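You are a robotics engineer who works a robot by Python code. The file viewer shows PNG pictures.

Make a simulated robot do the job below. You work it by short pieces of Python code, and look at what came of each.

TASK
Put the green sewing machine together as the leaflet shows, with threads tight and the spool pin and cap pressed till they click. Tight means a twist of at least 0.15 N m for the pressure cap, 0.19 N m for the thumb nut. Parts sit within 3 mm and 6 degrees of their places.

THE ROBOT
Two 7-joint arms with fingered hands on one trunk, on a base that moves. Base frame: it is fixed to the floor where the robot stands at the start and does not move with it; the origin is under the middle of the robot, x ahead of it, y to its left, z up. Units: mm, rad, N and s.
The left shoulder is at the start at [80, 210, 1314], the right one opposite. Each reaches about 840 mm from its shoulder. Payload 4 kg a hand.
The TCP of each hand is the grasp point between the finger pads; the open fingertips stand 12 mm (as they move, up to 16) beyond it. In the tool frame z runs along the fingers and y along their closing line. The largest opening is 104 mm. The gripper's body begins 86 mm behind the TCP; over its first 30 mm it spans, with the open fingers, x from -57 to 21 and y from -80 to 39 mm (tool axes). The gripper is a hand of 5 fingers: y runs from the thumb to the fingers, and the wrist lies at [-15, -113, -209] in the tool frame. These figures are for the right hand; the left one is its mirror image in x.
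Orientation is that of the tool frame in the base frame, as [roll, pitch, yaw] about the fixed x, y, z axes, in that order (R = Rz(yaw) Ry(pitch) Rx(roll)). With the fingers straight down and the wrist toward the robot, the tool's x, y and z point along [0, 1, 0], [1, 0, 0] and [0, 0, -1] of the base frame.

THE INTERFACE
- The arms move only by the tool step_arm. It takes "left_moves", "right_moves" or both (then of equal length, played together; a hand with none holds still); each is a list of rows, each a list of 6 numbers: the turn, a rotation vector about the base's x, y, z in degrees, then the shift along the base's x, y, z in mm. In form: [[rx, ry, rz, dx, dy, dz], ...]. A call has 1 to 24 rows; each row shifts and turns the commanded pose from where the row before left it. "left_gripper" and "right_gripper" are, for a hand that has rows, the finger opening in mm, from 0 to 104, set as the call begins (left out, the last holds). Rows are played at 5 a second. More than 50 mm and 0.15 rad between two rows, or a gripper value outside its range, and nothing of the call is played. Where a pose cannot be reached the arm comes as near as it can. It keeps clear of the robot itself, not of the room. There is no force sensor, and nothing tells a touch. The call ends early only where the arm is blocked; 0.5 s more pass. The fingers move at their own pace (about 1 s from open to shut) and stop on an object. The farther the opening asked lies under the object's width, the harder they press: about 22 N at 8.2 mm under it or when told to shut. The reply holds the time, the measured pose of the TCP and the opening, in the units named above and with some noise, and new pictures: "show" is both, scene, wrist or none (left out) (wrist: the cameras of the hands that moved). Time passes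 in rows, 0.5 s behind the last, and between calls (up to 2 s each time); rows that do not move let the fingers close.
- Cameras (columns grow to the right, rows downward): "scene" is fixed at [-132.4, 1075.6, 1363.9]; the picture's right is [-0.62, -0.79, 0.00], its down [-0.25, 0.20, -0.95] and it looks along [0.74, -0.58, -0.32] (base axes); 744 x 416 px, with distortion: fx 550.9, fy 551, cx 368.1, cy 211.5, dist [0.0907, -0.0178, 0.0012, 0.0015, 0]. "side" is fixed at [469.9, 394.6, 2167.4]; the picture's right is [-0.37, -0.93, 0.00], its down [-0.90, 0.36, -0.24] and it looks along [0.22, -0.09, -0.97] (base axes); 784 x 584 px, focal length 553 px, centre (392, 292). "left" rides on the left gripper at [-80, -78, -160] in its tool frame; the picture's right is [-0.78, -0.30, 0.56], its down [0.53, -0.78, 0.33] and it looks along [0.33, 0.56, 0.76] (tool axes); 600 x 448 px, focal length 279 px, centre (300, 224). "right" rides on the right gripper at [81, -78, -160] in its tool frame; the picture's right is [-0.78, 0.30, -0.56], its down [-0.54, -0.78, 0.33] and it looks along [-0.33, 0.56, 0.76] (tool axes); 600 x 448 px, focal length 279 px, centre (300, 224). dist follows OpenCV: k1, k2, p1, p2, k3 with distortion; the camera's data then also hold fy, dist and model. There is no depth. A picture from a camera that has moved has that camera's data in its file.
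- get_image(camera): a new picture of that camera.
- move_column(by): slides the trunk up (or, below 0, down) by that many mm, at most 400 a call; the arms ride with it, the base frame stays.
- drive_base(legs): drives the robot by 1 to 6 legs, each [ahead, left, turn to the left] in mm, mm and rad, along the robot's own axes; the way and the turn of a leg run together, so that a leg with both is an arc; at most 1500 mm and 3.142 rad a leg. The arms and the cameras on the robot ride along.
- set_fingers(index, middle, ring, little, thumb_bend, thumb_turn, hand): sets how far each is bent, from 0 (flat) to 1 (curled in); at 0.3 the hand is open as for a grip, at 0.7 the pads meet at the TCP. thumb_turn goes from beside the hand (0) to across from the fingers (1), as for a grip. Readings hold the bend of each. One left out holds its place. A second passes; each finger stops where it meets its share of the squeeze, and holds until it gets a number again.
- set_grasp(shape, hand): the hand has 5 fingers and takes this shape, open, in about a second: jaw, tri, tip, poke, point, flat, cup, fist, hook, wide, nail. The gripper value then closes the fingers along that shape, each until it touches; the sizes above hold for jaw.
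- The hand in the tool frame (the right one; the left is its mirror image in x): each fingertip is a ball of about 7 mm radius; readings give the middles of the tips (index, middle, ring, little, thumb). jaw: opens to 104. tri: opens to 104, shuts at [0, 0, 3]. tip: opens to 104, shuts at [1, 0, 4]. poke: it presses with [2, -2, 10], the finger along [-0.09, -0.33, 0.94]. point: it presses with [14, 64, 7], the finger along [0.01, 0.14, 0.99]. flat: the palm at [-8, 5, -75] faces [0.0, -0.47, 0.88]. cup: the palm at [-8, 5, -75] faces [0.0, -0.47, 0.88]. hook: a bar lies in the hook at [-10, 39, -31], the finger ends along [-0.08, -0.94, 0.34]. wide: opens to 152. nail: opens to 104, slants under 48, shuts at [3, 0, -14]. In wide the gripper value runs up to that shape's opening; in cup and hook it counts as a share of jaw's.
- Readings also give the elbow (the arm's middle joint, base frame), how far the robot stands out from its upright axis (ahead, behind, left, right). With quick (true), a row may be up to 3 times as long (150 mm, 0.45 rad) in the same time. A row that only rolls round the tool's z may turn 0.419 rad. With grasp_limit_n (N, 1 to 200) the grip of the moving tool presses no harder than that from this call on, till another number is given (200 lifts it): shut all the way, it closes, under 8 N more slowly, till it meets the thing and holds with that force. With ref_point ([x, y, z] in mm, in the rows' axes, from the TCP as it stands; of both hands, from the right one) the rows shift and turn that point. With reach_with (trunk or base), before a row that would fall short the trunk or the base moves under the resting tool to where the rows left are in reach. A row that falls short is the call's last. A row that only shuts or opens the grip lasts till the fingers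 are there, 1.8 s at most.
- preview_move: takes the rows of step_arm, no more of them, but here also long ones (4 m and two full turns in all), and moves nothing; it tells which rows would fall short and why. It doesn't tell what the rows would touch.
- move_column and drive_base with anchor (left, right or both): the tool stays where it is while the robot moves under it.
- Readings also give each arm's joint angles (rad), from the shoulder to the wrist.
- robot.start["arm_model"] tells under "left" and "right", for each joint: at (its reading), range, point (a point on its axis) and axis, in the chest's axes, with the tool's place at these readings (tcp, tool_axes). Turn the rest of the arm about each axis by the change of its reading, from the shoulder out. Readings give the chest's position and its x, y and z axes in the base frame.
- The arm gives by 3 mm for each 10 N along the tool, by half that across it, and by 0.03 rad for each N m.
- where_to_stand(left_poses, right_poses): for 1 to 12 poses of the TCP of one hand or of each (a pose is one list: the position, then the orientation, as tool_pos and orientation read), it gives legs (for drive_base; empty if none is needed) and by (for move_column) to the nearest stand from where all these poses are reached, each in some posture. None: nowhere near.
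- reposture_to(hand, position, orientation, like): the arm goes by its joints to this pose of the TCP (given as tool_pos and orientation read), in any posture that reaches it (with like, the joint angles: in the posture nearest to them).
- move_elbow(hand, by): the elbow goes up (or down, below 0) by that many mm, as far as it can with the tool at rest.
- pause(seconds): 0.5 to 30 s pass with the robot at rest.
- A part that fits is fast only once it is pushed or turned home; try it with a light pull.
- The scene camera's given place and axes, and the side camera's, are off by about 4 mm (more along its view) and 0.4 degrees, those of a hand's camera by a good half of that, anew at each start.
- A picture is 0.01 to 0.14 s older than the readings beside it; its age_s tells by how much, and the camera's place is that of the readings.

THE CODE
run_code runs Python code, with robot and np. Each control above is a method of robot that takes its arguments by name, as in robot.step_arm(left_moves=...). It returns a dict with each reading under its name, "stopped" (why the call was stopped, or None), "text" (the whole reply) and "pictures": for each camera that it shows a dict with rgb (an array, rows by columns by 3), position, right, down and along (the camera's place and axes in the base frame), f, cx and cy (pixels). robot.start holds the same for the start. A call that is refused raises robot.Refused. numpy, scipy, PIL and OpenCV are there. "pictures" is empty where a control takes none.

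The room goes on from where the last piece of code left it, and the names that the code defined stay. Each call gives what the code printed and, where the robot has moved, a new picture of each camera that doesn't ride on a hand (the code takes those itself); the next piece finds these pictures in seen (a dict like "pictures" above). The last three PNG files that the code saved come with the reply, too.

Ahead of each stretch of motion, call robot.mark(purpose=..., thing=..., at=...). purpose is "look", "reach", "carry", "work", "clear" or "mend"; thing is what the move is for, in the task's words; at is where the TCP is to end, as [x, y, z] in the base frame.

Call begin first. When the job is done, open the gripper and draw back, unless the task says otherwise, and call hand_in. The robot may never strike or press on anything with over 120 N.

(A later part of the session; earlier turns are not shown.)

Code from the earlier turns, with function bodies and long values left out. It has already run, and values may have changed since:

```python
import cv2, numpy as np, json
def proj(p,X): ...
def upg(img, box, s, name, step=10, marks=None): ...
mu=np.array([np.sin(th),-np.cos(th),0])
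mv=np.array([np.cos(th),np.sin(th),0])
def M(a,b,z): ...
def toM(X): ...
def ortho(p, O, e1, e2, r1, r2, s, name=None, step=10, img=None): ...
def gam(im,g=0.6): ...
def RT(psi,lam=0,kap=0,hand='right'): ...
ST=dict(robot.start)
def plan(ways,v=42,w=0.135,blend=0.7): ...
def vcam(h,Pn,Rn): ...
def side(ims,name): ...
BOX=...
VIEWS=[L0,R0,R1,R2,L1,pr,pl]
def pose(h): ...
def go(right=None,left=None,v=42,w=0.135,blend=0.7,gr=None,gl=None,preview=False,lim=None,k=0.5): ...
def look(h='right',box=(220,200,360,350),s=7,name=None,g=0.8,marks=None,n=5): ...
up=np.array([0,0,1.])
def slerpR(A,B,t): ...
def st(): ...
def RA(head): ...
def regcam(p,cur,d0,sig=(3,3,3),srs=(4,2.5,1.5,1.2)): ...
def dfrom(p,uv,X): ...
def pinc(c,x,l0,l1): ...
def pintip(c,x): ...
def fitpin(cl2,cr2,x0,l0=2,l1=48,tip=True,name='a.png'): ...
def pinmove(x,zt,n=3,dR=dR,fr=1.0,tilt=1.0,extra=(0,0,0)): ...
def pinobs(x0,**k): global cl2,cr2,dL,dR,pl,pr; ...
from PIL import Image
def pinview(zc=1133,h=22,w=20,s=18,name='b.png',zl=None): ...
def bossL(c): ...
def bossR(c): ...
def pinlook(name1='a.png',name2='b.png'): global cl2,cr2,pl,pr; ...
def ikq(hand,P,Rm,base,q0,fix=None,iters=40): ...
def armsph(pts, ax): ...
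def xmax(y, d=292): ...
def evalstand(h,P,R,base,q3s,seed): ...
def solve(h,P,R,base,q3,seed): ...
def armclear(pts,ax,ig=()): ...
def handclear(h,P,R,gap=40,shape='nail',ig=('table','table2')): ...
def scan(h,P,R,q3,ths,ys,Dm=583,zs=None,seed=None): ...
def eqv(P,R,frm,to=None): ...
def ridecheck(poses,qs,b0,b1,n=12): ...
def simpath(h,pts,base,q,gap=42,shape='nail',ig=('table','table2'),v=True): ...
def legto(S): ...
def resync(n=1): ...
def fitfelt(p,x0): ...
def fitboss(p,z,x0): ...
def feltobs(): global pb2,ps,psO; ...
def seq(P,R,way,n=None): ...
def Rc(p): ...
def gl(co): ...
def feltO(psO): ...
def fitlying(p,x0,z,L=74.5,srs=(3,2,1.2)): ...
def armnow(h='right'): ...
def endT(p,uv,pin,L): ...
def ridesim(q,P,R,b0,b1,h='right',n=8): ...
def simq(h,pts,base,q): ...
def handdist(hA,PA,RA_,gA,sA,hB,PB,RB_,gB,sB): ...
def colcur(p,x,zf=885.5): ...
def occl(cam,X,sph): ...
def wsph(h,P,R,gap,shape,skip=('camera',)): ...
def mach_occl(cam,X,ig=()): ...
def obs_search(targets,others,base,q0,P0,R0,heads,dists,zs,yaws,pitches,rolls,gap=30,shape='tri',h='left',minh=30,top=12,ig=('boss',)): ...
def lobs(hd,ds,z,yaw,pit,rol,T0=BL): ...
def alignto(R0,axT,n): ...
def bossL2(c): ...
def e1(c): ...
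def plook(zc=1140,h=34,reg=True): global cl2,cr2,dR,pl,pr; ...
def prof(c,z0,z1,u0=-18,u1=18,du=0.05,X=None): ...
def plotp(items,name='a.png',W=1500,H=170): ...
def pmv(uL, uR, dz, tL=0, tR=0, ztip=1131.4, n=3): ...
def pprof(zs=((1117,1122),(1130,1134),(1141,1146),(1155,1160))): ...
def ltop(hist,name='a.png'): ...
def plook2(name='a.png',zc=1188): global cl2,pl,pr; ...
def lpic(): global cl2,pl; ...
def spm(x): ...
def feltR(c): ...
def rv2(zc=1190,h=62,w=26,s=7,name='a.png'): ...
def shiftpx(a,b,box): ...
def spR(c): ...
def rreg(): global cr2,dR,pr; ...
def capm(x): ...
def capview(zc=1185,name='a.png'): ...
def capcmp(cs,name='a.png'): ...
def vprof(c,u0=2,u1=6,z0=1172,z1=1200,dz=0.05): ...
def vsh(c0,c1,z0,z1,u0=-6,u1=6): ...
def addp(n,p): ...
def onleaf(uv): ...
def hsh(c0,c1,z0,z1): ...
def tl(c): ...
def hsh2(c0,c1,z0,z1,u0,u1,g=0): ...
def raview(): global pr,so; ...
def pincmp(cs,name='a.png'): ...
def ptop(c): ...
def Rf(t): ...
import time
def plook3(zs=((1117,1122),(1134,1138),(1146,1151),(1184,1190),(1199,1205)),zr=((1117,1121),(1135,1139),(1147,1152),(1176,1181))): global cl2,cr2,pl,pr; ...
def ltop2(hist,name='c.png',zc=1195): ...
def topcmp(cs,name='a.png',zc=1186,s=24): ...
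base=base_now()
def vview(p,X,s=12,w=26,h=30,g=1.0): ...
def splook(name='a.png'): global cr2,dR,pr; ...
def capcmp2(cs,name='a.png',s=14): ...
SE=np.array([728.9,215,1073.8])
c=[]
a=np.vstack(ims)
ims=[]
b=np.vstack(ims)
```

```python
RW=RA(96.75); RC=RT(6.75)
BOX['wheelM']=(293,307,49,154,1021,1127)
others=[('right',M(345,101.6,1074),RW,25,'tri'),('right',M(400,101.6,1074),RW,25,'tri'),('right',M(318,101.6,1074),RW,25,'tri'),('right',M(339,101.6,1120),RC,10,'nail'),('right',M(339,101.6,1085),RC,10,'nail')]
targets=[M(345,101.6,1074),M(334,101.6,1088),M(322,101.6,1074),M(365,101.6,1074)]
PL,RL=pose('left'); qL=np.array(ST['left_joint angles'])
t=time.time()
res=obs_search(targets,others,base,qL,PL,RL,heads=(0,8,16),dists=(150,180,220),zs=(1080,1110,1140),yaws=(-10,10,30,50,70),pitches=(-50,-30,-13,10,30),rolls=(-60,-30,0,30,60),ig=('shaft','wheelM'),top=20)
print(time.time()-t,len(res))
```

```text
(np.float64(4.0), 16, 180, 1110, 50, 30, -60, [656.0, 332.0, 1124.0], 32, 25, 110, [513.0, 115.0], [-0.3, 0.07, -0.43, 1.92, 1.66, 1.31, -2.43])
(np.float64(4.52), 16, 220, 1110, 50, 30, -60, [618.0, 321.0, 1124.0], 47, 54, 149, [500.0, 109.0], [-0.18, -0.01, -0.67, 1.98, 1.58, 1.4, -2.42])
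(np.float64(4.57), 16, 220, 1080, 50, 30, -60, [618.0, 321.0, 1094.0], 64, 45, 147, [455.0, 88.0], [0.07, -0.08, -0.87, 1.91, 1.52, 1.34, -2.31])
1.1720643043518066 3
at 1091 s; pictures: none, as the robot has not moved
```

```python
t=time.time()
res=obs_search(targets,others,base,qL,PL,RL,heads=(4,10,16,22),dists=(150,175,200),zs=(1075,1095,1115,1135),yaws=(10,25,40,50,60,70),pitches=(-10,5,20,30,40,50,60),rolls=(-120,-105,-90,-75,-60,-45,-30,-15,0),ig=('shaft','wheelM'),top=25)
print(time.time()-t,len(res))
```

```text
(np.float64(4.0), 4, 200, 1075, 40, 20, -60, [653.0, 344.0, 1122.0], 48, 28, 126, [506.0, 91.0], [-0.01, -0.2, -0.52, 1.97, 1.38, 0.86, -2.18])
(np.float64(4.04), 4, 200, 1115, 40, 30, -60, [657.0, 347.0, 1129.0], 34, 28, 124, [525.0, 103.0], [0.02, -0.11, -0.57, 2.07, -1.39, -0.95, 0.65])
(np.float64(4.21), 16, 200, 1075, 50, 20, -60, [634.0, 322.0, 1122.0], 50, 41, 133, [498.0, 105.0], [-0.47, -0.03, -0.33, 1.85, 1.4, 1.31, -2.28])
(np.float64(4.22), 22, 200, 1075, 50, 20, -60, [641.0, 302.0, 1122.0], 32, 31, 129, [475.0, 141.0], [-0.41, 0.04, -0.44, 1.79, 1.41, 1.36, -2.3])
(np.float64(4.25), 16, 200, 1115, 50, 30, -60, [637.0, 326.0, 1129.0], 33, 40, 130, [515.0, 116.0], [-0.14, 0.04, -0.65, 1.96, 1.64, 1.37, -2.44])
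(np.float64(4.27), 22, 200, 1115, 50, 30, -60, [644.0, 306.0, 1129.0], 30, 34, 126, [488.0, 150.0], [-0.28, 0.11, -0.58, 1.9, 1.65, 1.43, -2.44])
(np.float64(4.27), 22, 175, 1115, 60, 40, -60, [636.0, 330.0, 1095.0], 48, 29, 110, [490.0, 79.0], [-0.37, 0.18, -0.44, 1.85, 1.76, 1.63, -2.4])
(np.float64(4.28), 22, 175, 1075, 50, 30, -75, [643.0, 329.0, 1079.0], 56, 30, 115, [491.0, 98.0], [-0.34, 0.05, -0.45, 1.72, 1.5, 1.5, -1.99])
(np.float64(4.28), 16, 200, 1095, 50, 30, -60, [637.0, 326.0, 1109.0], 50, 32, 128, [481.0, 100.0], [-0.06, 0.0, -0.72, 1.92, 1.6, 1.34, -2.37])
(np.float64(4.29), 22, 200, 1095, 40, 20, -75, [647.0, 301.0, 1131.0], 37, 40, 128, [515.0, 206.0], [-0.48, -0.0, -0.33, 1.81, 1.35, 1.29, -2.0])
(np.float64(4.31), 16, 200, 1075, 40, 20, -75, [640.0, 321.0, 1111.0], 58, 34, 132, [516.0, 154.0], [0.01, -0.12, -0.71, 1.82, 1.26, 1.19, -1.89])
(np.float64(4.32), 22, 200, 1075, 40, 20, -75, [647.0, 301.0, 1111.0], 40, 29, 128, [485.0, 183.0], [-0.52, -0.02, -0.28, 1.76, 1.32, 1.3, -1.93])
(np.float64(4.32), 16, 200, 1075, 50, 30, -60, [637.0, 326.0, 1089.0], 53, 30, 127, [448.0, 85.0], [-0.28, -0.03, -0.49, 1.87, 1.57, 1.33, -2.29])
(np.float64(4.35), 16, 200, 1115, 40, 30, -75, [643.0, 323.0, 1119.0], 45, 33, 129, [526.0, 165.0], [-0.19, -0.04, -0.56, 1.94, 1.55, 1.26, -2.12])
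(np.float64(4.35), 10, 200, 1135, 50, 40, -60, [632.0, 346.0, 1115.0], 44, 37, 132, [523.0, 80.0], [-0.25, 0.03, -0.46, 2.07, 1.84, 1.38, -2.53])
(np.float64(4.36), 22, 175, 1115, 50, 40, -75, [641.0, 327.0, 1086.0], 55, 28, 112, [507.0, 118.0], [-0.13, 0.13, -0.69, 1.84, 1.73, 1.59, -2.14])
(np.float64(4.36), 16, 200, 1135, 50, 40, -60, [637.0, 326.0, 1115.0], 38, 33, 128, [491.0, 115.0], [-0.09, 0.11, -0.7, 2.01, 1.84, 1.47, -2.51])
(np.float64(4.37), 22, 200, 1115, 40, 30, -75, [650.0, 303.0, 1119.0], 37, 27, 124, [492.0, 192.0], [0.02, 0.05, -0.84, 1.88, 1.58, 1.35, -2.13])
(np.float64(4.39), 16, 200, 1095, 40, 30, -75, [643.0, 323.0, 1099.0], 58, 28, 128, [497.0, 142.0], [0.09, -0.09, -0.81, 1.89, 1.49, 1.22, -2.04])
(np.float64(4.39), 16, 200, 1115, 50, 40, -60, [637.0, 326.0, 1095.0], 51, 28, 124, [462.0, 97.0], [-0.18, 0.05, -0.59, 1.97, 1.81, 1.42, -2.44])
(np.float64(4.4), 22, 175, 1095, 50, 40, -75, [641.0, 327.0, 1066.0], 58, 28, 112, [478.0, 90.0], [-0.35, 0.08, -0.44, 1.79, 1.69, 1.54, -2.07])
(np.float64(4.4), 22, 175, 1135, 60, 50, -60, [633.0, 325.0, 1082.0], 51, 27, 109, [471.0, 82.0], [1.39, -0.47, -1.88, 1.9, 1.59, 1.23, -2.51])
(np.float64(4.41), 10, 200, 1075, 40, 30, -75, [638.0, 343.0, 1079.0], 78, 32, 132, [502.0, 86.0], [-0.28, -0.15, -0.38, 1.89, 1.48, 1.18, -1.95])
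(np.float64(4.42), 16, 200, 1075, 40, 30, -75, [643.0, 323.0, 1079.0], 61, 28, 128, [469.0, 120.0], [-0.2, -0.09, -0.52, 1.84, 1.48, 1.24, -1.96])
(np.float64(4.43), 16, 200, 1095, 50, 40, -60, [637.0, 326.0, 1075.0], 54, 28, 122, [433.0, 80.0], [-0.05, 0.01, -0.7, 1.93, 1.78, 1.38, -2.37])
8.906684398651123 124
at 1091 s; pictures: none, as the robot has not moved
```

```python
t2=targets+[M(352,101.6,1126),M(352,101.6,1022)]
res=obs_search(t2,others,base,qL,PL,RL,heads=(4,7,10,14),dists=(190,205,220),zs=(1075,1090),yaws=(20,25,30,35,40,45,50),pitches=(0,10,20,30,40),rolls=(-105,-90,-80,-70,-60,-50),ig=('shaft','wheelM'),top=25)
```

```text
at 1091 s; pictures: none, as the robot has not moved
```

```python
def simview(h,P,R,others,pts,gap=30):
    c=vcam(h,P,R); im=np.full((448,600,3),255,np.uint8)
    def draw(sph,col):
        for s_ in sph:
            d=s_[:3]-c['position']; z=d@c['along']
            if z>15:
                u=proj(c,s_[None,:3])[0]
                if abs(u).max()<3000: cv2.circle(im,(int(u[0]),int(u[1])),int(s_[3]*279/z),col,-1)
    for o in others: draw(wsph(*o,skip=()),(200,200,255))
    draw(wsph(h,P,R,gap,'tri'),(150,150,150))
    for X in pts:
        U=proj(c,X); cv2.polylines(im,[U.astype(np.int32).reshape(-1,1,2)],False,(255,0,0),1)
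    return im
th=np.linspace(0,2*np.pi,40)
def ring(a,r): return np.array([M(a,101.6+r*np.cos(t),1074+r*np.sin(t)) for t in th])
cur=[ring(350,52),ring(362,52),ring(344,6),np.array([M(293,101.6,1074),M(344,101.6,1074)]),np.array([M(292,77,1113),M(292,77,950)])]
ims=[]
for cnd in [(4,200,1075,40,20,-60),(10,200,1075,40,30,-75),(7,220,1075,35,20,-75),(7,220,1075,30,10,-80),(7,205,1075,35,15,-70),(16,200,1075,40,20,-75)]:
    P,R=lobs(*cnd,T0=targets[0]); ims.append(simview('left',P,R,[('right',M(370,101.6,1074),RW,25,'tri')],cur))
    print(cnd,P.round(),handclear('left',P,R,30,'tri'),[handdist('left',P,R,30,'tri',*o)[0] for o in others[2:4]])
Image.fromarray(np.vstack([np.hstack(ims[:3]),np.hstack(ims[3:])])).save('a.png')
```

```text
(4, 200, 1075, 40, 20, -60) [ 653.  344. 1122.] (28.4, 'index', 'arm') [(101.5, 'index', 'thumb'), (64.9, 'index', 'thumb')]
(10, 200, 1075, 40, 30, -75) [ 638.  343. 1079.] (32.5, 'index', 'arm') [(95.9, 'index', 'thumb'), (87.6, 'index', 'thumb')]
(7, 220, 1075, 35, 20, -75) [ 628.  339. 1111.] (48.4, 'index', 'arm') [(113.1, 'index', 'thumb'), (88.9, 'index', 'thumb')]
(7, 220, 1075, 30, 10, -80) [ 628.  331. 1137.] (59.9, 'thumb', 'pillar') [(110.2, 'thumb', 'thumb'), (79.1, 'index', 'camera')]
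(7, 205, 1075, 35, 15, -70) [ 646.  333. 1131.] (43.0, 'index', 'pillar') [(103.5, 'thumb', 'thumb'), (67.9, 'index', 'thumb')]
(16, 200, 1075, 40, 20, -75) [ 640.  321. 1111.] (34.4, 'index', 'pillar') [(91.5, 'thumb', 'thumb'), (64.2, 'index', 'thumb')]
at 1091 s; pictures: a.png
```

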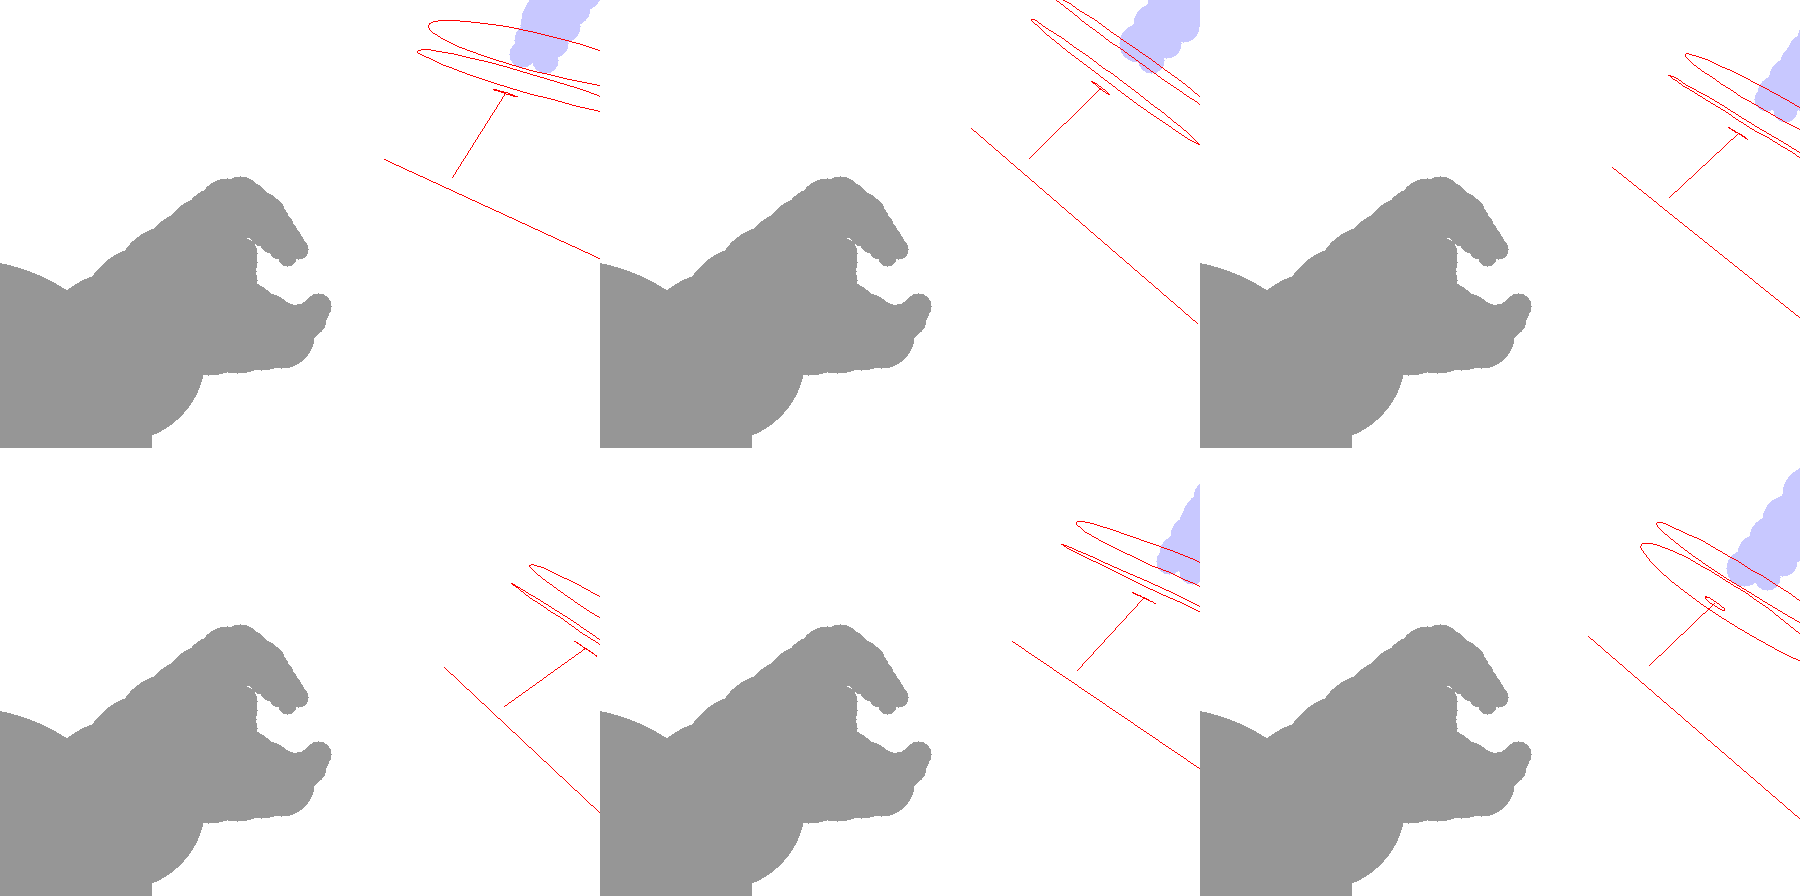

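```python
t=time.time()
t2=targets+[M(352,101.6,1120),M(352,101.6,1028)]
res=obs_search(t2,others,base,qL,PL,RL,heads=(-2,3,7),dists=(205,220,235,250),zs=(1075,1090),yaws=(10,17,24,30,36,42),pitches=(10,20,28,36,44),rolls=(-120,-105,-90,-75,-60,-45),ig=('shaft','wheelM'),top=25)
print(time.time()-t)
```

```text
2.655987024307251
at 1091 s; pictures: none, as the robot has not moved
```

```python
t=time.time()
res=obs_search(targets,others,base,qL,PL,RL,heads=(-2,3,7),dists=(205,220,235,250),zs=(1075,1090),yaws=(10,17,24,30,36,42),pitches=(10,20,28,36,44),rolls=(-120,-105,-90,-75,-60,-45),ig=('shaft','wheelM'),top=0)
out=[]
for r_ in res:
    c=vcam('left',r_[-2],r_[-1]); U=proj(c,np.array([M(352,101.6,1126),M(352,101.6,1022),M(362,101.6,1126),M(362,101.6,1022)]))
    mg=min(U[:,0].min(),600-U[:,0].max(),U[:,1].min(),448-U[:,1].max())
    if mg>0: out.append((r_,mg)); print(r_[:-2],round(mg))
print(time.time()-t,len(res))
```

```text
04, -0.38, -0.5, 1.83, 0.95, 0.85, -0.95]) 67
(np.float64(5.15), 7, 235, 1075, 10, 36, -105, [638.0, 310.0, 1025.0], 80, 32, 130, [444.0, 137.0], [-0.15, -0.32, -0.39, 1.88, 1.46, 0.85, -1.37]) 53
(np.float64(5.16), 7, 220, 1090, 10, 28, -120, [644.0, 321.0, 1039.0], 91, 34, 119, [512.0, 196.0], [-0.16, -0.25, -0.43, 1.79, 1.37, 1.06, -1.06]) 45
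(np.float64(5.16), 3, 250, 1090, 17, 44, -90, [618.0, 327.0, 1035.0], 95, 51, 165, [438.0, 100.0], [0.9, -0.82, -0.82, 2.06, 1.03, 0.1, -1.59]) 20
(np.float64(5.16), 3, 250, 1075, 24, 36, -90, [607.0, 346.0, 1044.0], 119, 63, 154, [497.0, 91.0], [0.23, -0.51, -0.6, 1.99, 1.26, 0.73, -1.54]) 5
(np.float64(5.17), 7, 250, 1090, 17, 44, -90, [619.0, 310.0, 1035.0], 83, 47, 161, [416.0, 116.0], [0.75, -0.72, -0.86, 2.03, 1.33, 0.3, -1.82]) 40
(np.float64(5.18), 3, 250, 1090, 10, 28, -105, [627.0, 326.0, 1063.0], 97, 48, 145, [494.0, 190.0], [-0.2, -0.39, -0.31, 1.94, 1.27, 0.83, -1.21]) 50
(np.float64(5.18), 7, 250, 1075, 24, 36, -90, [608.0, 328.0, 1044.0], 106, 63, 155, [471.0, 109.0], [0.08, -0.42, -0.6, 1.96, 1.35, 0.89, -1.6]) 29
(np.float64(5.19), -2, 250, 1075, 10, 28, -105, [627.0, 348.0, 1048.0], 115, 45, 131, [523.0, 158.0], [-0.19, -0.43, -0.23, 1.92, 1.2, 0.76, -1.08]) 16
(np.float64(5.19), 7, 235, 1090, 17, 36, -105, [622.0, 326.0, 1040.0], 102, 52, 147, [498.0, 139.0], [-0.15, -0.32, -0.45, 1.92, 1.47, 1.02, -1.43]) 44
(np.float64(5.19), 3, 250, 1075, 17, 44, -90, [618.0, 327.0, 1020.0], 96, 51, 150, [427.0, 83.0], [0.79, -0.74, -0.78, 2.02, 1.12, 0.19, -1.6]) 0
(np.float64(5.2), 7, 235, 1075, 10, 10, -120, [637.0, 321.0, 1074.0], 80, 45, 87, [521.0, 283.0], [0.11, -0.28, -0.6, 1.66, 0.9, 1.1, -0.63]) 32
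(np.float64(5.2), 7, 220, 1075, 10, 28, -120, [644.0, 321.0, 1024.0], 95, 34, 107, [510.0, 172.0], [-0.1, -0.26, -0.47, 1.74, 1.32, 1.05, -0.99]) 47
(np.float64(5.2), 7, 250, 1090, 10, 28, -105, [628.0, 309.0, 1063.0], 82, 44, 145, [468.0, 198.0], [-0.02, -0.38, -0.49, 1.91, 1.21, 0.82, -1.21]) 81
(np.float64(5.2), 3, 235, 1090, 10, 44, -105, [628.0, 325.0, 1018.0], 95, 42, 146, [461.0, 102.0], [0.69, -0.62, -0.8, 1.98, 1.42, 0.37, -1.63]) 7
(np.float64(5.21), 3, 250, 1075, 10, 28, -105, [627.0, 326.0, 1048.0], 97, 48, 132, [486.0, 170.0], [-0.21, -0.39, -0.29, 1.89, 1.23, 0.84, -1.14]) 58
(np.float64(5.21), 3, 235, 1075, 17, 36, -105, [620.0, 343.0, 1025.0], 117, 55, 132, [521.0, 104.0], [-0.12, -0.37, -0.4, 1.9, 1.42, 0.94, -1.35]) 3
(np.float64(5.21), 7, 250, 1075, 17, 44, -90, [619.0, 310.0, 1020.0], 83, 47, 151, [406.0, 99.0], [0.33, -0.48, -0.7, 1.99, 1.54, 0.61, -1.81]) 22
(np.float64(5.22), 7, 235, 1090, 10, 44, -105, [630.0, 309.0, 1018.0], 82, 38, 146, [436.0, 114.0], [-0.07, -0.33, -0.46, 1.96, 1.69, 0.86, -1.63]) 25
(np.float64(5.22), 7, 250, 1075, 17, 20, -105, [614.0, 327.0, 1072.0], 108, 64, 128, [527.0, 209.0], [-0.31, -0.33, -0.33, 1.82, 1.13, 1.12, -1.11]) 7
(np.float64(5.22), 7, 235, 1075, 17, 36, -105, [622.0, 326.0, 1025.0], 103, 52, 132, [491.0, 118.0], [-0.15, -0.33, -0.44, 1.87, 1.44, 1.02, -1.37]) 23
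(np.float64(5.23), 7, 250, 1075, 10, 28, -105, [628.0, 309.0, 1048.0], 83, 44, 132, [460.0, 180.0], [-0.23, -0.35, -0.35, 1.86, 1.25, 0.91, -1.18]) 88
(np.float64(5.26), 7, 235, 1090, 10, 20, -120, [634.0, 320.0, 1061.0], 87, 44, 114, [516.0, 243.0], [-0.03, -0.29, -0.53, 1.77, 1.14, 1.06, -0.88]) 41
(np.float64(5.26), 7, 220, 1090, 10, 36, -120, [635.0, 320.0, 1018.0], 98, 39, 126, [508.0, 147.0], [-0.1, -0.27, -0.49, 1.83, 1.52, 1.05, -1.21]) 43
(np.float64(5.26), -2, 250, 1090, 10, 36, -105, [621.0, 347.0, 1040.0], 117, 49, 147, [513.0, 132.0], [0.1, -0.48, -0.41, 2.0, 1.37, 0.6, -1.34]) 32
(np.float64(5.26), 7, 235, 1075, 10, 44, -105, [630.0, 309.0, 1003.0], 85, 38, 131, [428.0, 94.0], [0.66, -0.59, -0.83, 1.91, 1.31, 0.44, -1.5]) 1
(np.float64(5.27), 7, 250, 1090, 17, 28, -105, [612.0, 326.0, 1063.0], 108, 63, 149, [515.0, 183.0], [-0.19, -0.36, -0.43, 1.91, 1.27, 1.05, -1.27]) 24
(np.float64(5.27), 7, 250, 1090, 24, 44, -90, [603.0, 326.0, 1035.0], 106, 66, 168, [456.0, 88.0], [0.04, -0.4, -0.6, 2.03, 1.6, 0.94, -1.82]) 2
(np.float64(5.28), 3, 250, 1090, 10, 36, -105, [622.0, 326.0, 1040.0], 100, 50, 147, [477.0, 146.0], [-0.12, -0.41, -0.37, 1.98, 1.45, 0.79, -1.39]) 64
(np.float64(5.29), 7, 235, 1075, 10, 20, -120, [634.0, 320.0, 1046.0], 93, 44, 103, [514.0, 221.0], [-0.0, -0.3, -0.54, 1.72, 1.11, 1.07, -0.82]) 43
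(np.float64(5.29), -2, 250, 1075, 10, 36, -105, [621.0, 347.0, 1025.0], 119, 53, 132, [505.0, 111.0], [0.37, -0.55, -0.54, 1.96, 1.1, 0.46, -1.14]) 20
(np.float64(5.29), 7, 250, 1090, 10, 36, -105, [623.0, 308.0, 1040.0], 86, 47, 148, [451.0, 156.0], [-0.26, -0.35, -0.34, 1.95, 1.49, 0.91, -1.42]) 79
(np.float64(5.3), 7, 220, 1075, 10, 36, -120, [635.0, 320.0, 1003.0], 101, 39, 111, [506.0, 122.0], [-0.01, -0.29, -0.54, 1.79, 1.46, 1.02, -1.15]) 13
(np.float64(5.3), 7, 250, 1075, 17, 28, -105, [612.0, 326.0, 1048.0], 108, 63, 135, [508.0, 163.0], [-0.18, -0.36, -0.43, 1.86, 1.24, 1.05, -1.21]) 33
(np.float64(5.31), 3, 250, 1075, 10, 36, -105, [622.0, 326.0, 1025.0], 102, 50, 133, [470.0, 126.0], [0.16, -0.47, -0.52, 1.93, 1.27, 0.66, -1.27]) 43
(np.float64(5.33), 7, 250, 1075, 10, 36, -105, [623.0, 308.0, 1025.0], 88, 47, 133, [444.0, 137.0], [0.01, -0.4, -0.51, 1.9, 1.36, 0.8, -1.33]) 59
(np.float64(5.34), 7, 235, 1090, 10, 28, -120, [629.0, 319.0, 1039.0], 97, 47, 125, [512.0, 194.0], [0.0, -0.32, -0.56, 1.81, 1.29, 1.02, -1.03]) 48
(np.float64(5.36), 7, 250, 1090, 10, 10, -120, [622.0, 319.0, 1089.0], 88, 59, 107, [523.0, 305.0], [-0.2, -0.28, -0.4, 1.74, 1.0, 1.18, -0.73]) 32
(np.float64(5.37), 7, 250, 1090, 17, 36, -105, [607.0, 325.0, 1040.0], 111, 66, 150, [498.0, 137.0], [0.07, -0.42, -0.61, 1.94, 1.35, 0.94, -1.39]) 48
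(np.float64(5.38), 7, 235, 1075, 10, 28, -120, [629.0, 319.0, 1024.0], 101, 47, 110, [510.0, 172.0], [-0.1, -0.3, -0.48, 1.76, 1.29, 1.07, -0.98]) 50
(np.float64(5.39), 7, 250, 1075, 10, 10, -120, [622.0, 319.0, 1074.0], 90, 59, 97, [521.0, 283.0], [0.01, -0.31, -0.54, 1.68, 0.91, 1.15, -0.64]) 36
(np.float64(5.39), 3, 250, 1090, 10, 44, -105, [613.0, 324.0, 1018.0], 105, 56, 149, [460.0, 101.0], [0.37, -0.54, -0.65, 2.01, 1.51, 0.56, -1.6]) 11
(np.float64(5.39), 3, 250, 1075, 17, 36, -105, [605.0, 342.0, 1025.0], 126, 68, 136, [521.0, 104.0], [-0.07, -0.43, -0.44, 1.93, 1.37, 0.94, -1.32]) 9
(np.float64(5.4), 7, 250, 1090, 10, 44, -105, [615.0, 307.0, 1018.0], 92, 53, 149, [435.0, 113.0], [0.39, -0.52, -0.74, 1.98, 1.48, 0.62, -1.6]) 29
(np.float64(5.41), 7, 250, 1075, 17, 36, -105, [607.0, 325.0, 1025.0], 112, 66, 136, [490.0, 117.0], [-0.18, -0.37, -0.44, 1.9, 1.41, 1.05, -1.35]) 29
(np.float64(5.44), 7, 235, 1090, 10, 36, -120, [620.0, 318.0, 1018.0], 106, 53, 128, [508.0, 145.0], [0.06, -0.35, -0.61, 1.86, 1.43, 1.0, -1.18]) 49
(np.float64(5.44), 7, 250, 1075, 10, 44, -105, [615.0, 307.0, 1003.0], 94, 48, 134, [428.0, 94.0], [0.09, -0.42, -0.57, 1.94, 1.55, 0.78, -1.53]) 7
(np.float64(5.45), 7, 250, 1090, 10, 20, -120, [619.0, 319.0, 1061.0], 97, 58, 123, [516.0, 242.0], [-0.34, -0.3, -0.33, 1.79, 1.21, 1.17, -0.91]) 44
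(np.float64(5.48), 7, 250, 1075, 10, 20, -120, [619.0, 319.0, 1046.0], 102, 58, 111, [514.0, 221.0], [-0.33, -0.3, -0.33, 1.74, 1.19, 1.18, -0.86]) 46
(np.float64(5.48), 7, 235, 1075, 10, 36, -120, [620.0, 318.0, 1003.0], 110, 46, 114, [506.0, 122.0], [0.22, -0.4, -0.69, 1.81, 1.33, 0.93, -1.11]) 21
(np.float64(5.53), 7, 250, 1090, 10, 28, -120, [614.0, 318.0, 1039.0], 105, 61, 129, [512.0, 193.0], [-0.04, -0.36, -0.55, 1.84, 1.26, 1.05, -1.01]) 51
(np.float64(5.56), 7, 250, 1075, 10, 28, -120, [614.0, 318.0, 1024.0], 109, 61, 115, [510.0, 172.0], [-0.0, -0.37, -0.56, 1.79, 1.22, 1.04, -0.95]) 53
(np.float64(5.62), 7, 250, 1090, 10, 36, -120, [605.0, 316.0, 1018.0], 115, 63, 133, [507.0, 143.0], [0.34, -0.51, -0.76, 1.88, 1.24, 0.85, -1.11]) 53
(np.float64(5.66), 7, 250, 1075, 10, 36, -120, [605.0, 316.0, 1003.0], 119, 49, 118, [506.0, 122.0], [0.44, -0.55, -0.78, 1.83, 1.12, 0.79, -1.0]) 27
6.815969467163086 508
at 1091 s; pictures: none, as the robot has not moved
```

```python
for r_,mg in [o for o in out if o[1]>25][:14]: print(r_[:-2],round(mg))
```

```text
(np.float64(4.04), 3, 220, 1075, 42, 20, -45, [649.0, 330.0, 1126.0], 38, 28, 133, [443.0, 93.0], [0.08, -0.21, -0.63, 2.05, -1.57, -0.79, 0.53]) 48
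(np.float64(4.06), 7, 220, 1075, 42, 20, -45, [650.0, 315.0, 1126.0], 33, 27, 132, [435.0, 118.0], [0.91, -0.62, -1.15, 2.02, 1.02, 0.36, -2.37]) 61
(np.float64(4.11), -2, 235, 1075, 36, 20, -45, [646.0, 334.0, 1126.0], 42, 31, 143, [441.0, 100.0], [0.92, -0.7, -0.96, 2.12, 0.14, 0.06, -1.44]) 60
(np.float64(4.14), 3, 235, 1075, 36, 20, -45, [646.0, 314.0, 1126.0], 37, 30, 141, [432.0, 130.0], [1.03, -0.85, -1.02, 2.08, -0.78, 0.14, -0.64]) 75
(np.float64(4.2), -2, 235, 1075, 24, 20, -60, [653.0, 326.0, 1122.0], 50, 26, 144, [468.0, 152.0], [0.16, -0.37, -0.46, 2.07, 1.23, 0.35, -1.96]) 32
(np.float64(4.21), 3, 235, 1090, 24, 20, -60, [653.0, 306.0, 1137.0], 33, 33, 140, [472.0, 188.0], [0.65, -0.49, -0.87, 2.08, 0.92, 0.2, -1.84]) 29
(np.float64(4.21), 3, 235, 1090, 42, 20, -45, [634.0, 329.0, 1141.0], 33, 49, 150, [467.0, 96.0], [0.89, -0.72, -1.08, 2.12, 0.93, 0.26, -2.33]) 25
(np.float64(4.22), -2, 250, 1075, 30, 20, -45, [642.0, 318.0, 1126.0], 41, 34, 151, [430.0, 136.0], [0.77, -0.63, -0.87, 2.15, 0.29, 0.01, -1.5]) 85
(np.float64(4.23), 3, 235, 1075, 24, 20, -60, [653.0, 306.0, 1122.0], 37, 27, 140, [451.0, 179.0], [0.3, -0.37, -0.64, 2.04, 1.18, 0.37, -1.97]) 55
(np.float64(4.23), 3, 235, 1075, 42, 20, -45, [634.0, 329.0, 1126.0], 45, 40, 148, [443.0, 93.0], [0.67, -0.53, -1.0, 2.08, 1.22, 0.46, -2.47]) 56
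(np.float64(4.25), 7, 235, 1075, 42, 20, -45, [635.0, 313.0, 1126.0], 40, 35, 146, [435.0, 118.0], [0.2, -0.26, -0.81, 2.05, 1.48, 0.82, -2.59]) 68
(np.float64(4.28), -2, 250, 1090, 36, 20, -45, [631.0, 335.0, 1141.0], 37, 52, 160, [463.0, 102.0], [0.84, -0.72, -0.94, 2.19, 0.91, 0.07, -2.22]) 39
(np.float64(4.3), -2, 250, 1090, 17, 20, -60, [649.0, 307.0, 1137.0], 36, 37, 149, [464.0, 198.0], [0.37, -0.43, -0.57, 2.13, 1.08, 0.1, -1.83]) 47
(np.float64(4.3), 3, 235, 1075, 30, 20, -60, [641.0, 322.0, 1122.0], 51, 35, 148, [471.0, 147.0], [-0.21, -0.3, -0.32, 2.05, 1.36, 0.69, -2.11]) 26
at 1091 s; pictures: none, as the robot has not moved
```

```python
BOX.pop('wheelM')
PLo,RLo=lobs(3,228,1076,42,20,-45,T0=targets[0]); print(PLo.round())
wl=[(np.array([735,395,1215.]),slerpR(RL,RLo,0.2)),(np.array([655,355,1185.]),slerpR(RL,RLo,0.7)),(PLo,RLo)]
P0,R0=pose('right'); q0=np.array(ST['right_joint angles'])
WH=np.array([846.5,-42.7,911.7]); Rw=RT(6.75); Gt=np.array([2,1.75,5.])
Pw=WH-Rw@Gt; Pwh=np.r_[Pw[:2],970]; print(Pwh)
wr=[(P0+[0,0,24],R0,16),(np.array([745,200,1225.]),RT(45)),(np.array([830,-10,1050.]),RT(15)),(Pwh,Rw,30)]
pp=plan({'right':wr,'left':wl}); print(len(pp['left']))
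simpath('left',pp['left'],base,qL,30,'tri'); simq('left',pp['left'],base,qL)
simpath('right',pp['right'][2:],base,q0,40,'tri'); simq('right',pp['right'],base,q0)
print([handdist('left',*a,30,'tri','right',*b,40,'tri')[0][0] for a,b in zip(pp['left'],pp['right'])])
go(right=wr,left=wl,preview=True);
```

```text
[ 641.  330. 1127.]
[844.997 -44.892 970.   ]
15
arm (65.3, 'j7', 'pcap', 0) hand (34.4, 'index', 'pillar', 14) ikerr 0.0002 margin 0.26 q [ 0.55 -0.4  -0.96  2.07 -1.75 -0.58  0.57] elb [ 140.  324. 1040.]
  max step [0.22 0.11 0.29 0.12 0.47 0.17 0.4 ] q1max 0.55 q6 -1.47 -0.36
arm (156.6, 'j7', 'spool', 0) hand (20.2, 'index', 'spool', 0) ikerr 0.0 margin 0.6 q [ 0.59  1.09 -1.28  1.06  0.81 -0.95  0.35] elb [ 465. -206. 1169.]
  max step [0.1  0.06 0.03 0.06 0.05 0.05 0.03] q1max 0.6 q6 -1.4 -0.95
[19.9, 22.0, 49.9, 92.3, 129.4, 159.8, 178.2, 184.8, 194.5, 209.4, 226.5, 234.7, 237.4, 242.6, 245.2]
15 every row is in reach
left
at 1091 s; pictures: scene, side
```

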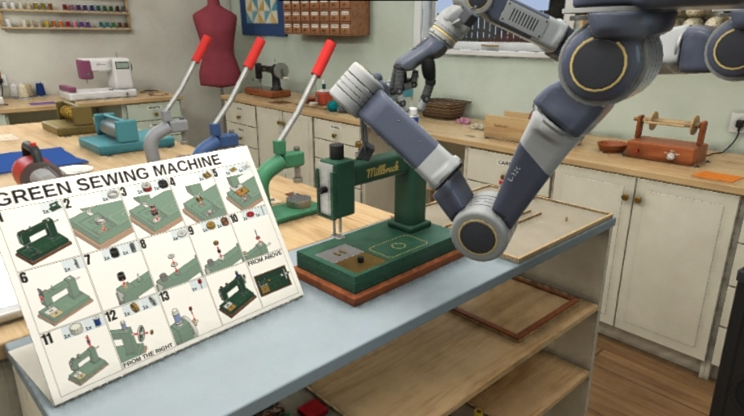

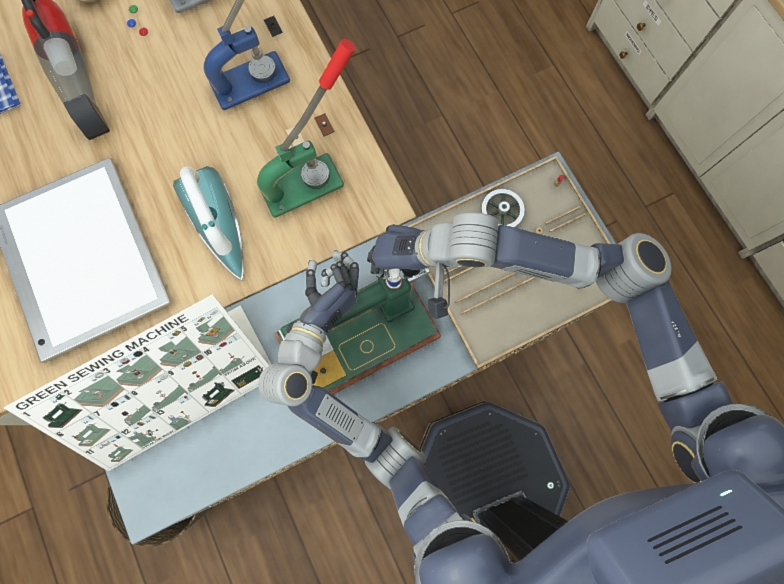

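```python
robot.mark(purpose='reach',thing='hand wheel',at=[float(x) for x in Pw])
wr=[(P0+[0,0,3],R0,3),(P0+[0,0,24],R0,16),(np.array([745,200,1225.]),RT(45)),(np.array([830,-10,1050.]),RT(15)),(Pwh,Rw,30)]
r=go(right=wr,left=wl,gr=42,lim=20)
pr=look('right',n=10); pl=look('left',n=10)
side([gam(pl['rgb'],0.8),gam(pr['rgb'],0.8)],'a.png')
```

```text
right n 16 at [844.1 -44.2 971. ] err [-0.9  0.7  1. ] [0.16 0.16 0.05] gap 41.4 q [ 0.6   1.09 -1.28  1.08  0.81 -0.96  0.36] elb [ 462. -209. 1170.]
left n 16 at [ 640.7  328.4 1126.4] err [ 0.1 -1.1 -0.4] [ 0.53  0.05 -0.18] gap 29.6 q [ 0.59 -0.44 -0.97  2.07 -1.82 -0.53  0.61] elb [ 133.  312. 1046.]
at 1095 s; pictures: scene, side, a.png
```

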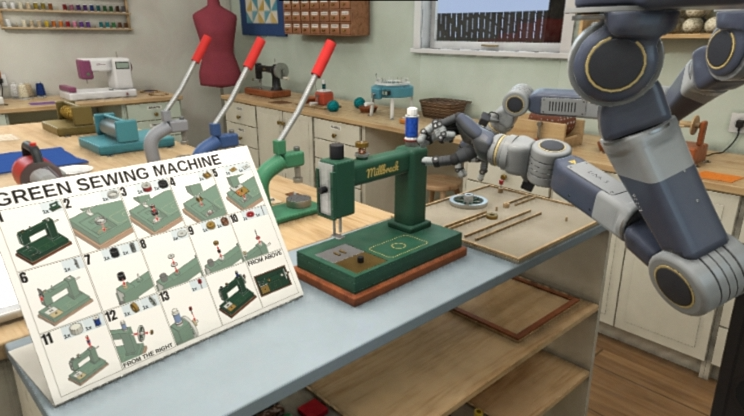

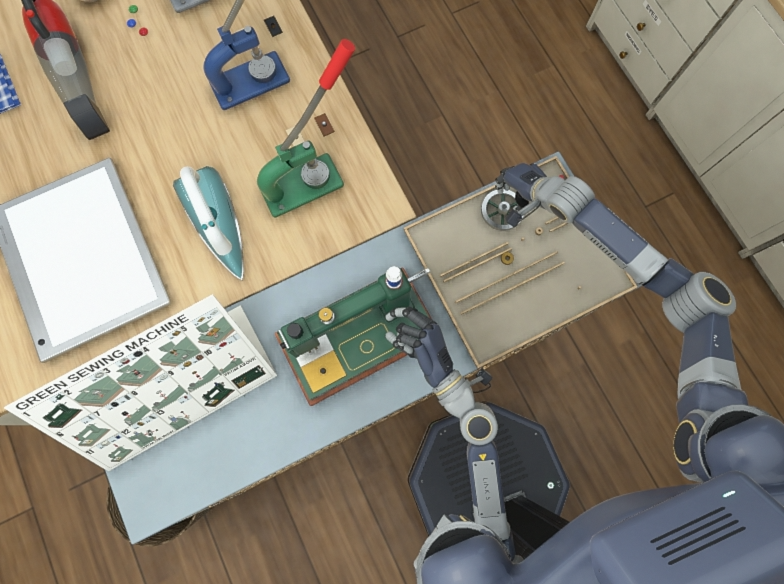

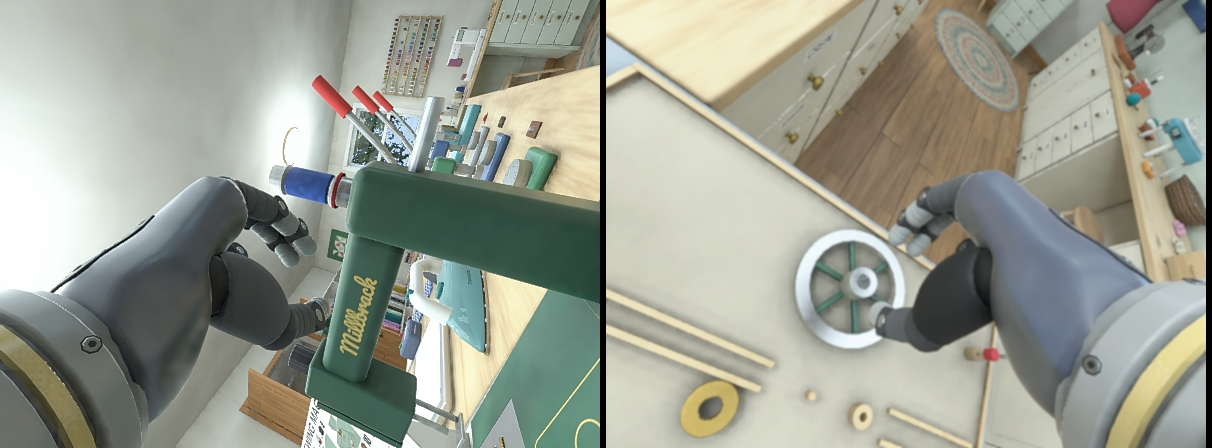

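```python
pWh=pr
ims=[]
for z in (898,913):
    im=gam(ortho(pr,np.array([846.5,-42.7,z]),np.array([0,-1.,0]),np.array([1.,0,0]),(-60,60),(-60,60),7,step=10),1.0).copy()
    for r_ in (52,41,12.5,6.5): cv2.circle(im,(420,420),int(r_*7),(255,0,255),1)
    ims.append(im)
side(ims,'a.png'); print(pr['position'])
upg(gam(pr['rgb'],1.0),(180,220,310,360),7,'b.png')
plS=pl
gam(ortho(pl,M(0,101.6,0),mu,up,(270,380),(1040,1110),14,'c.png'),0.8);
```

```text
[ 757.507   25.931 1130.731]
at 1095 s; pictures: a.png, b.png, c.png
```

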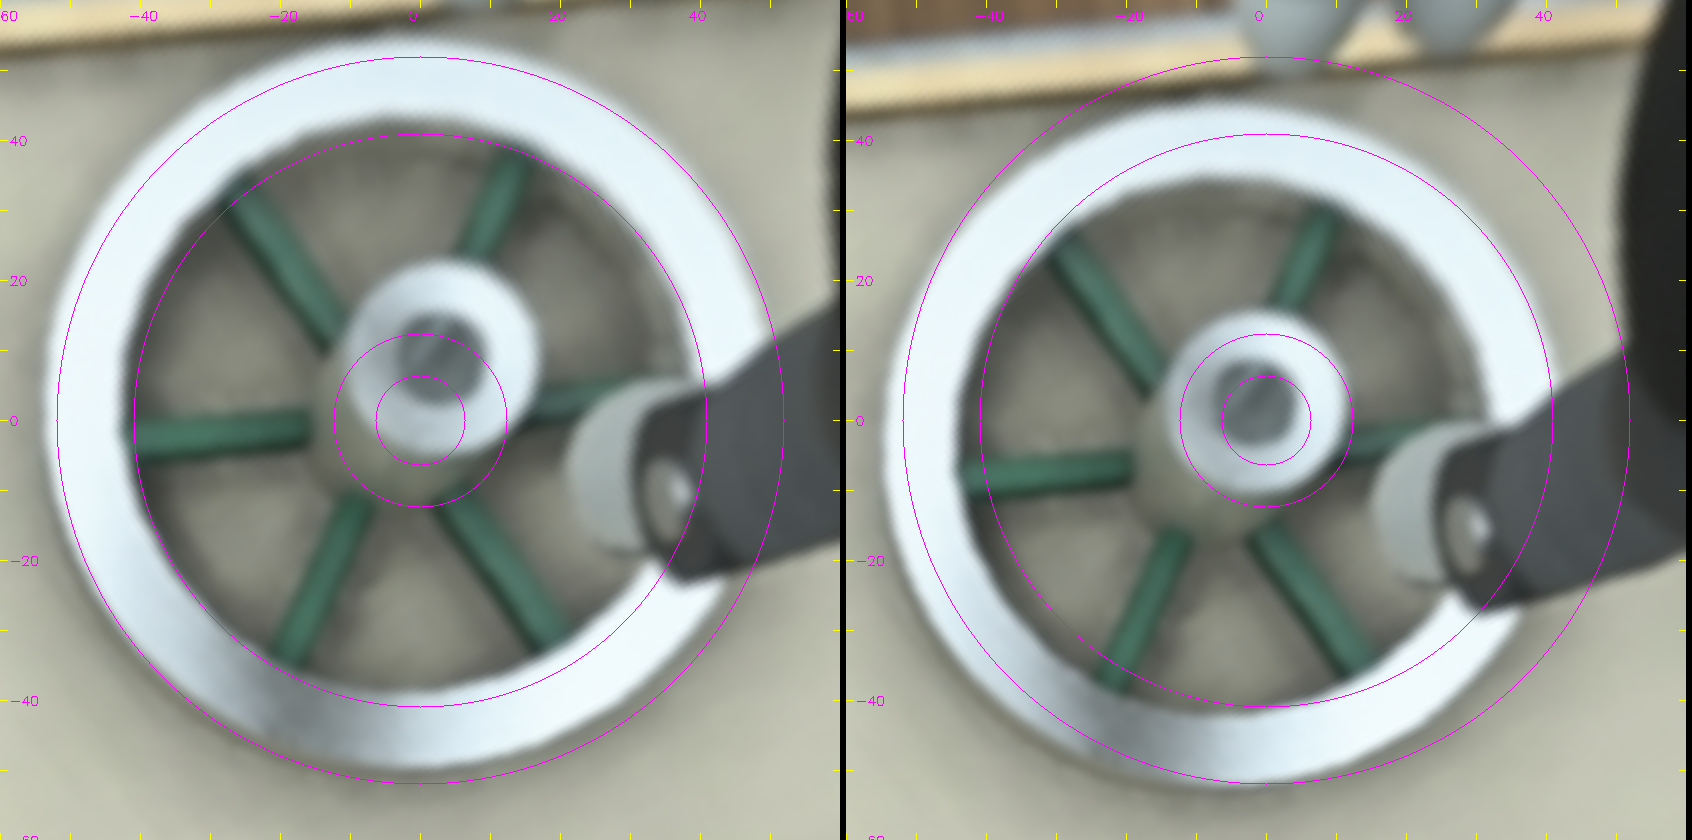

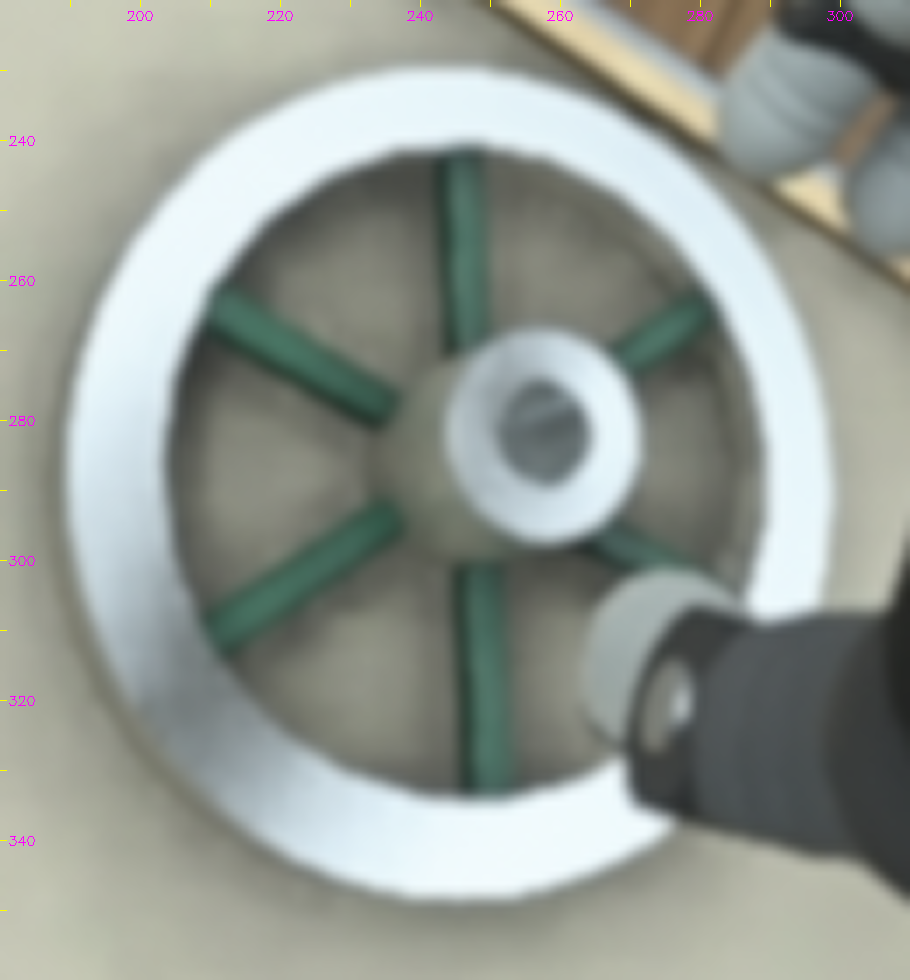

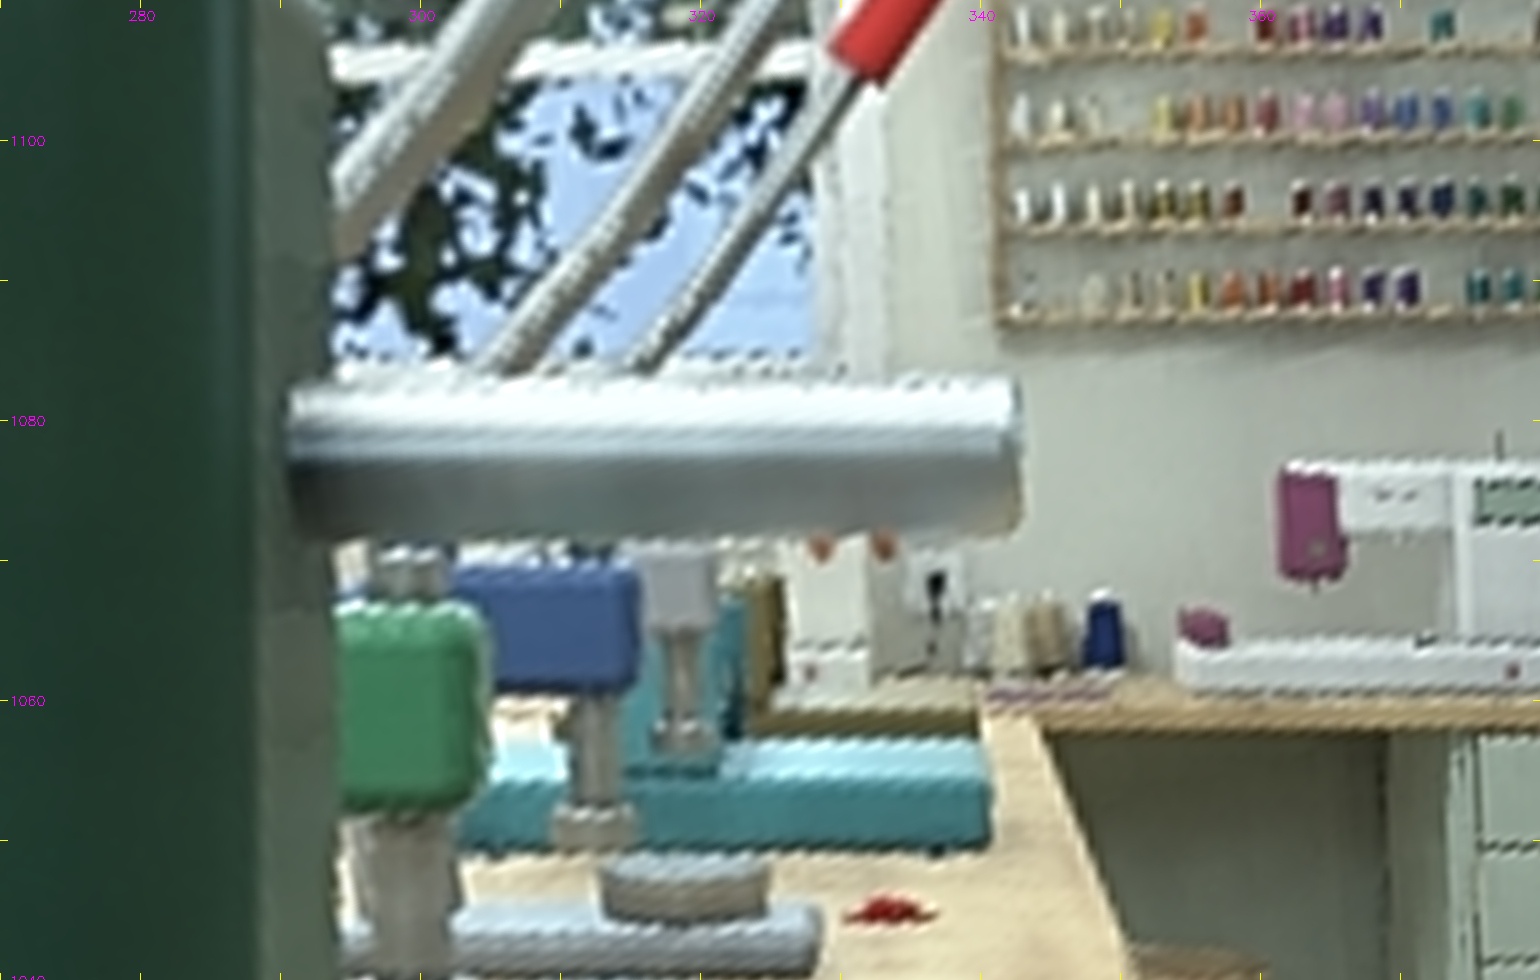

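```python
Pw=np.array([846.3,-42.9,910.5])
robot.mark(purpose='reach',thing='hand wheel',at=[float(x) for x in Pw])
go(right=[(Pw+[0,0,14],Rw,22),(Pw,Rw,9)])
pr=look('right',n=10); st()
def hubview(p,X,name='a.png',zs=(900,915)):
    ims=[]
    for z in zs:
        im=gam(ortho(p,np.array([X[0],X[1],z]),np.array([0,-1.,0]),np.array([1.,0,0]),(-60,60),(-60,60),7,step=10),1.0).copy()
        for r_ in (52,41,13,6.5): cv2.circle(im,(420,420),int(r_*7),(255,0,255),1)
        ims.append(im)
    side(ims,name)
hubview(pr,(847.8,-40.7))
```

```text
right n 6 at [846.4 -43.5 910.2] err [ 0.1 -0.6 -0.3] [0.13 0.19 0.04] gap 41.4 q [ 0.55  1.01 -1.31  0.94  0.78 -0.82  0.33] elb [ 460. -192. 1154.]
dev [ 0.1 -0.3 -0.1] rdev [0.07 0.1  0.02] gap 41.4 [[9.0, 28.2, 4.6], [-9.0, 27.7, 4.3], [0.5, -29.4, 3.0]]
at 1097 s; pictures: scene, side, a.png
```

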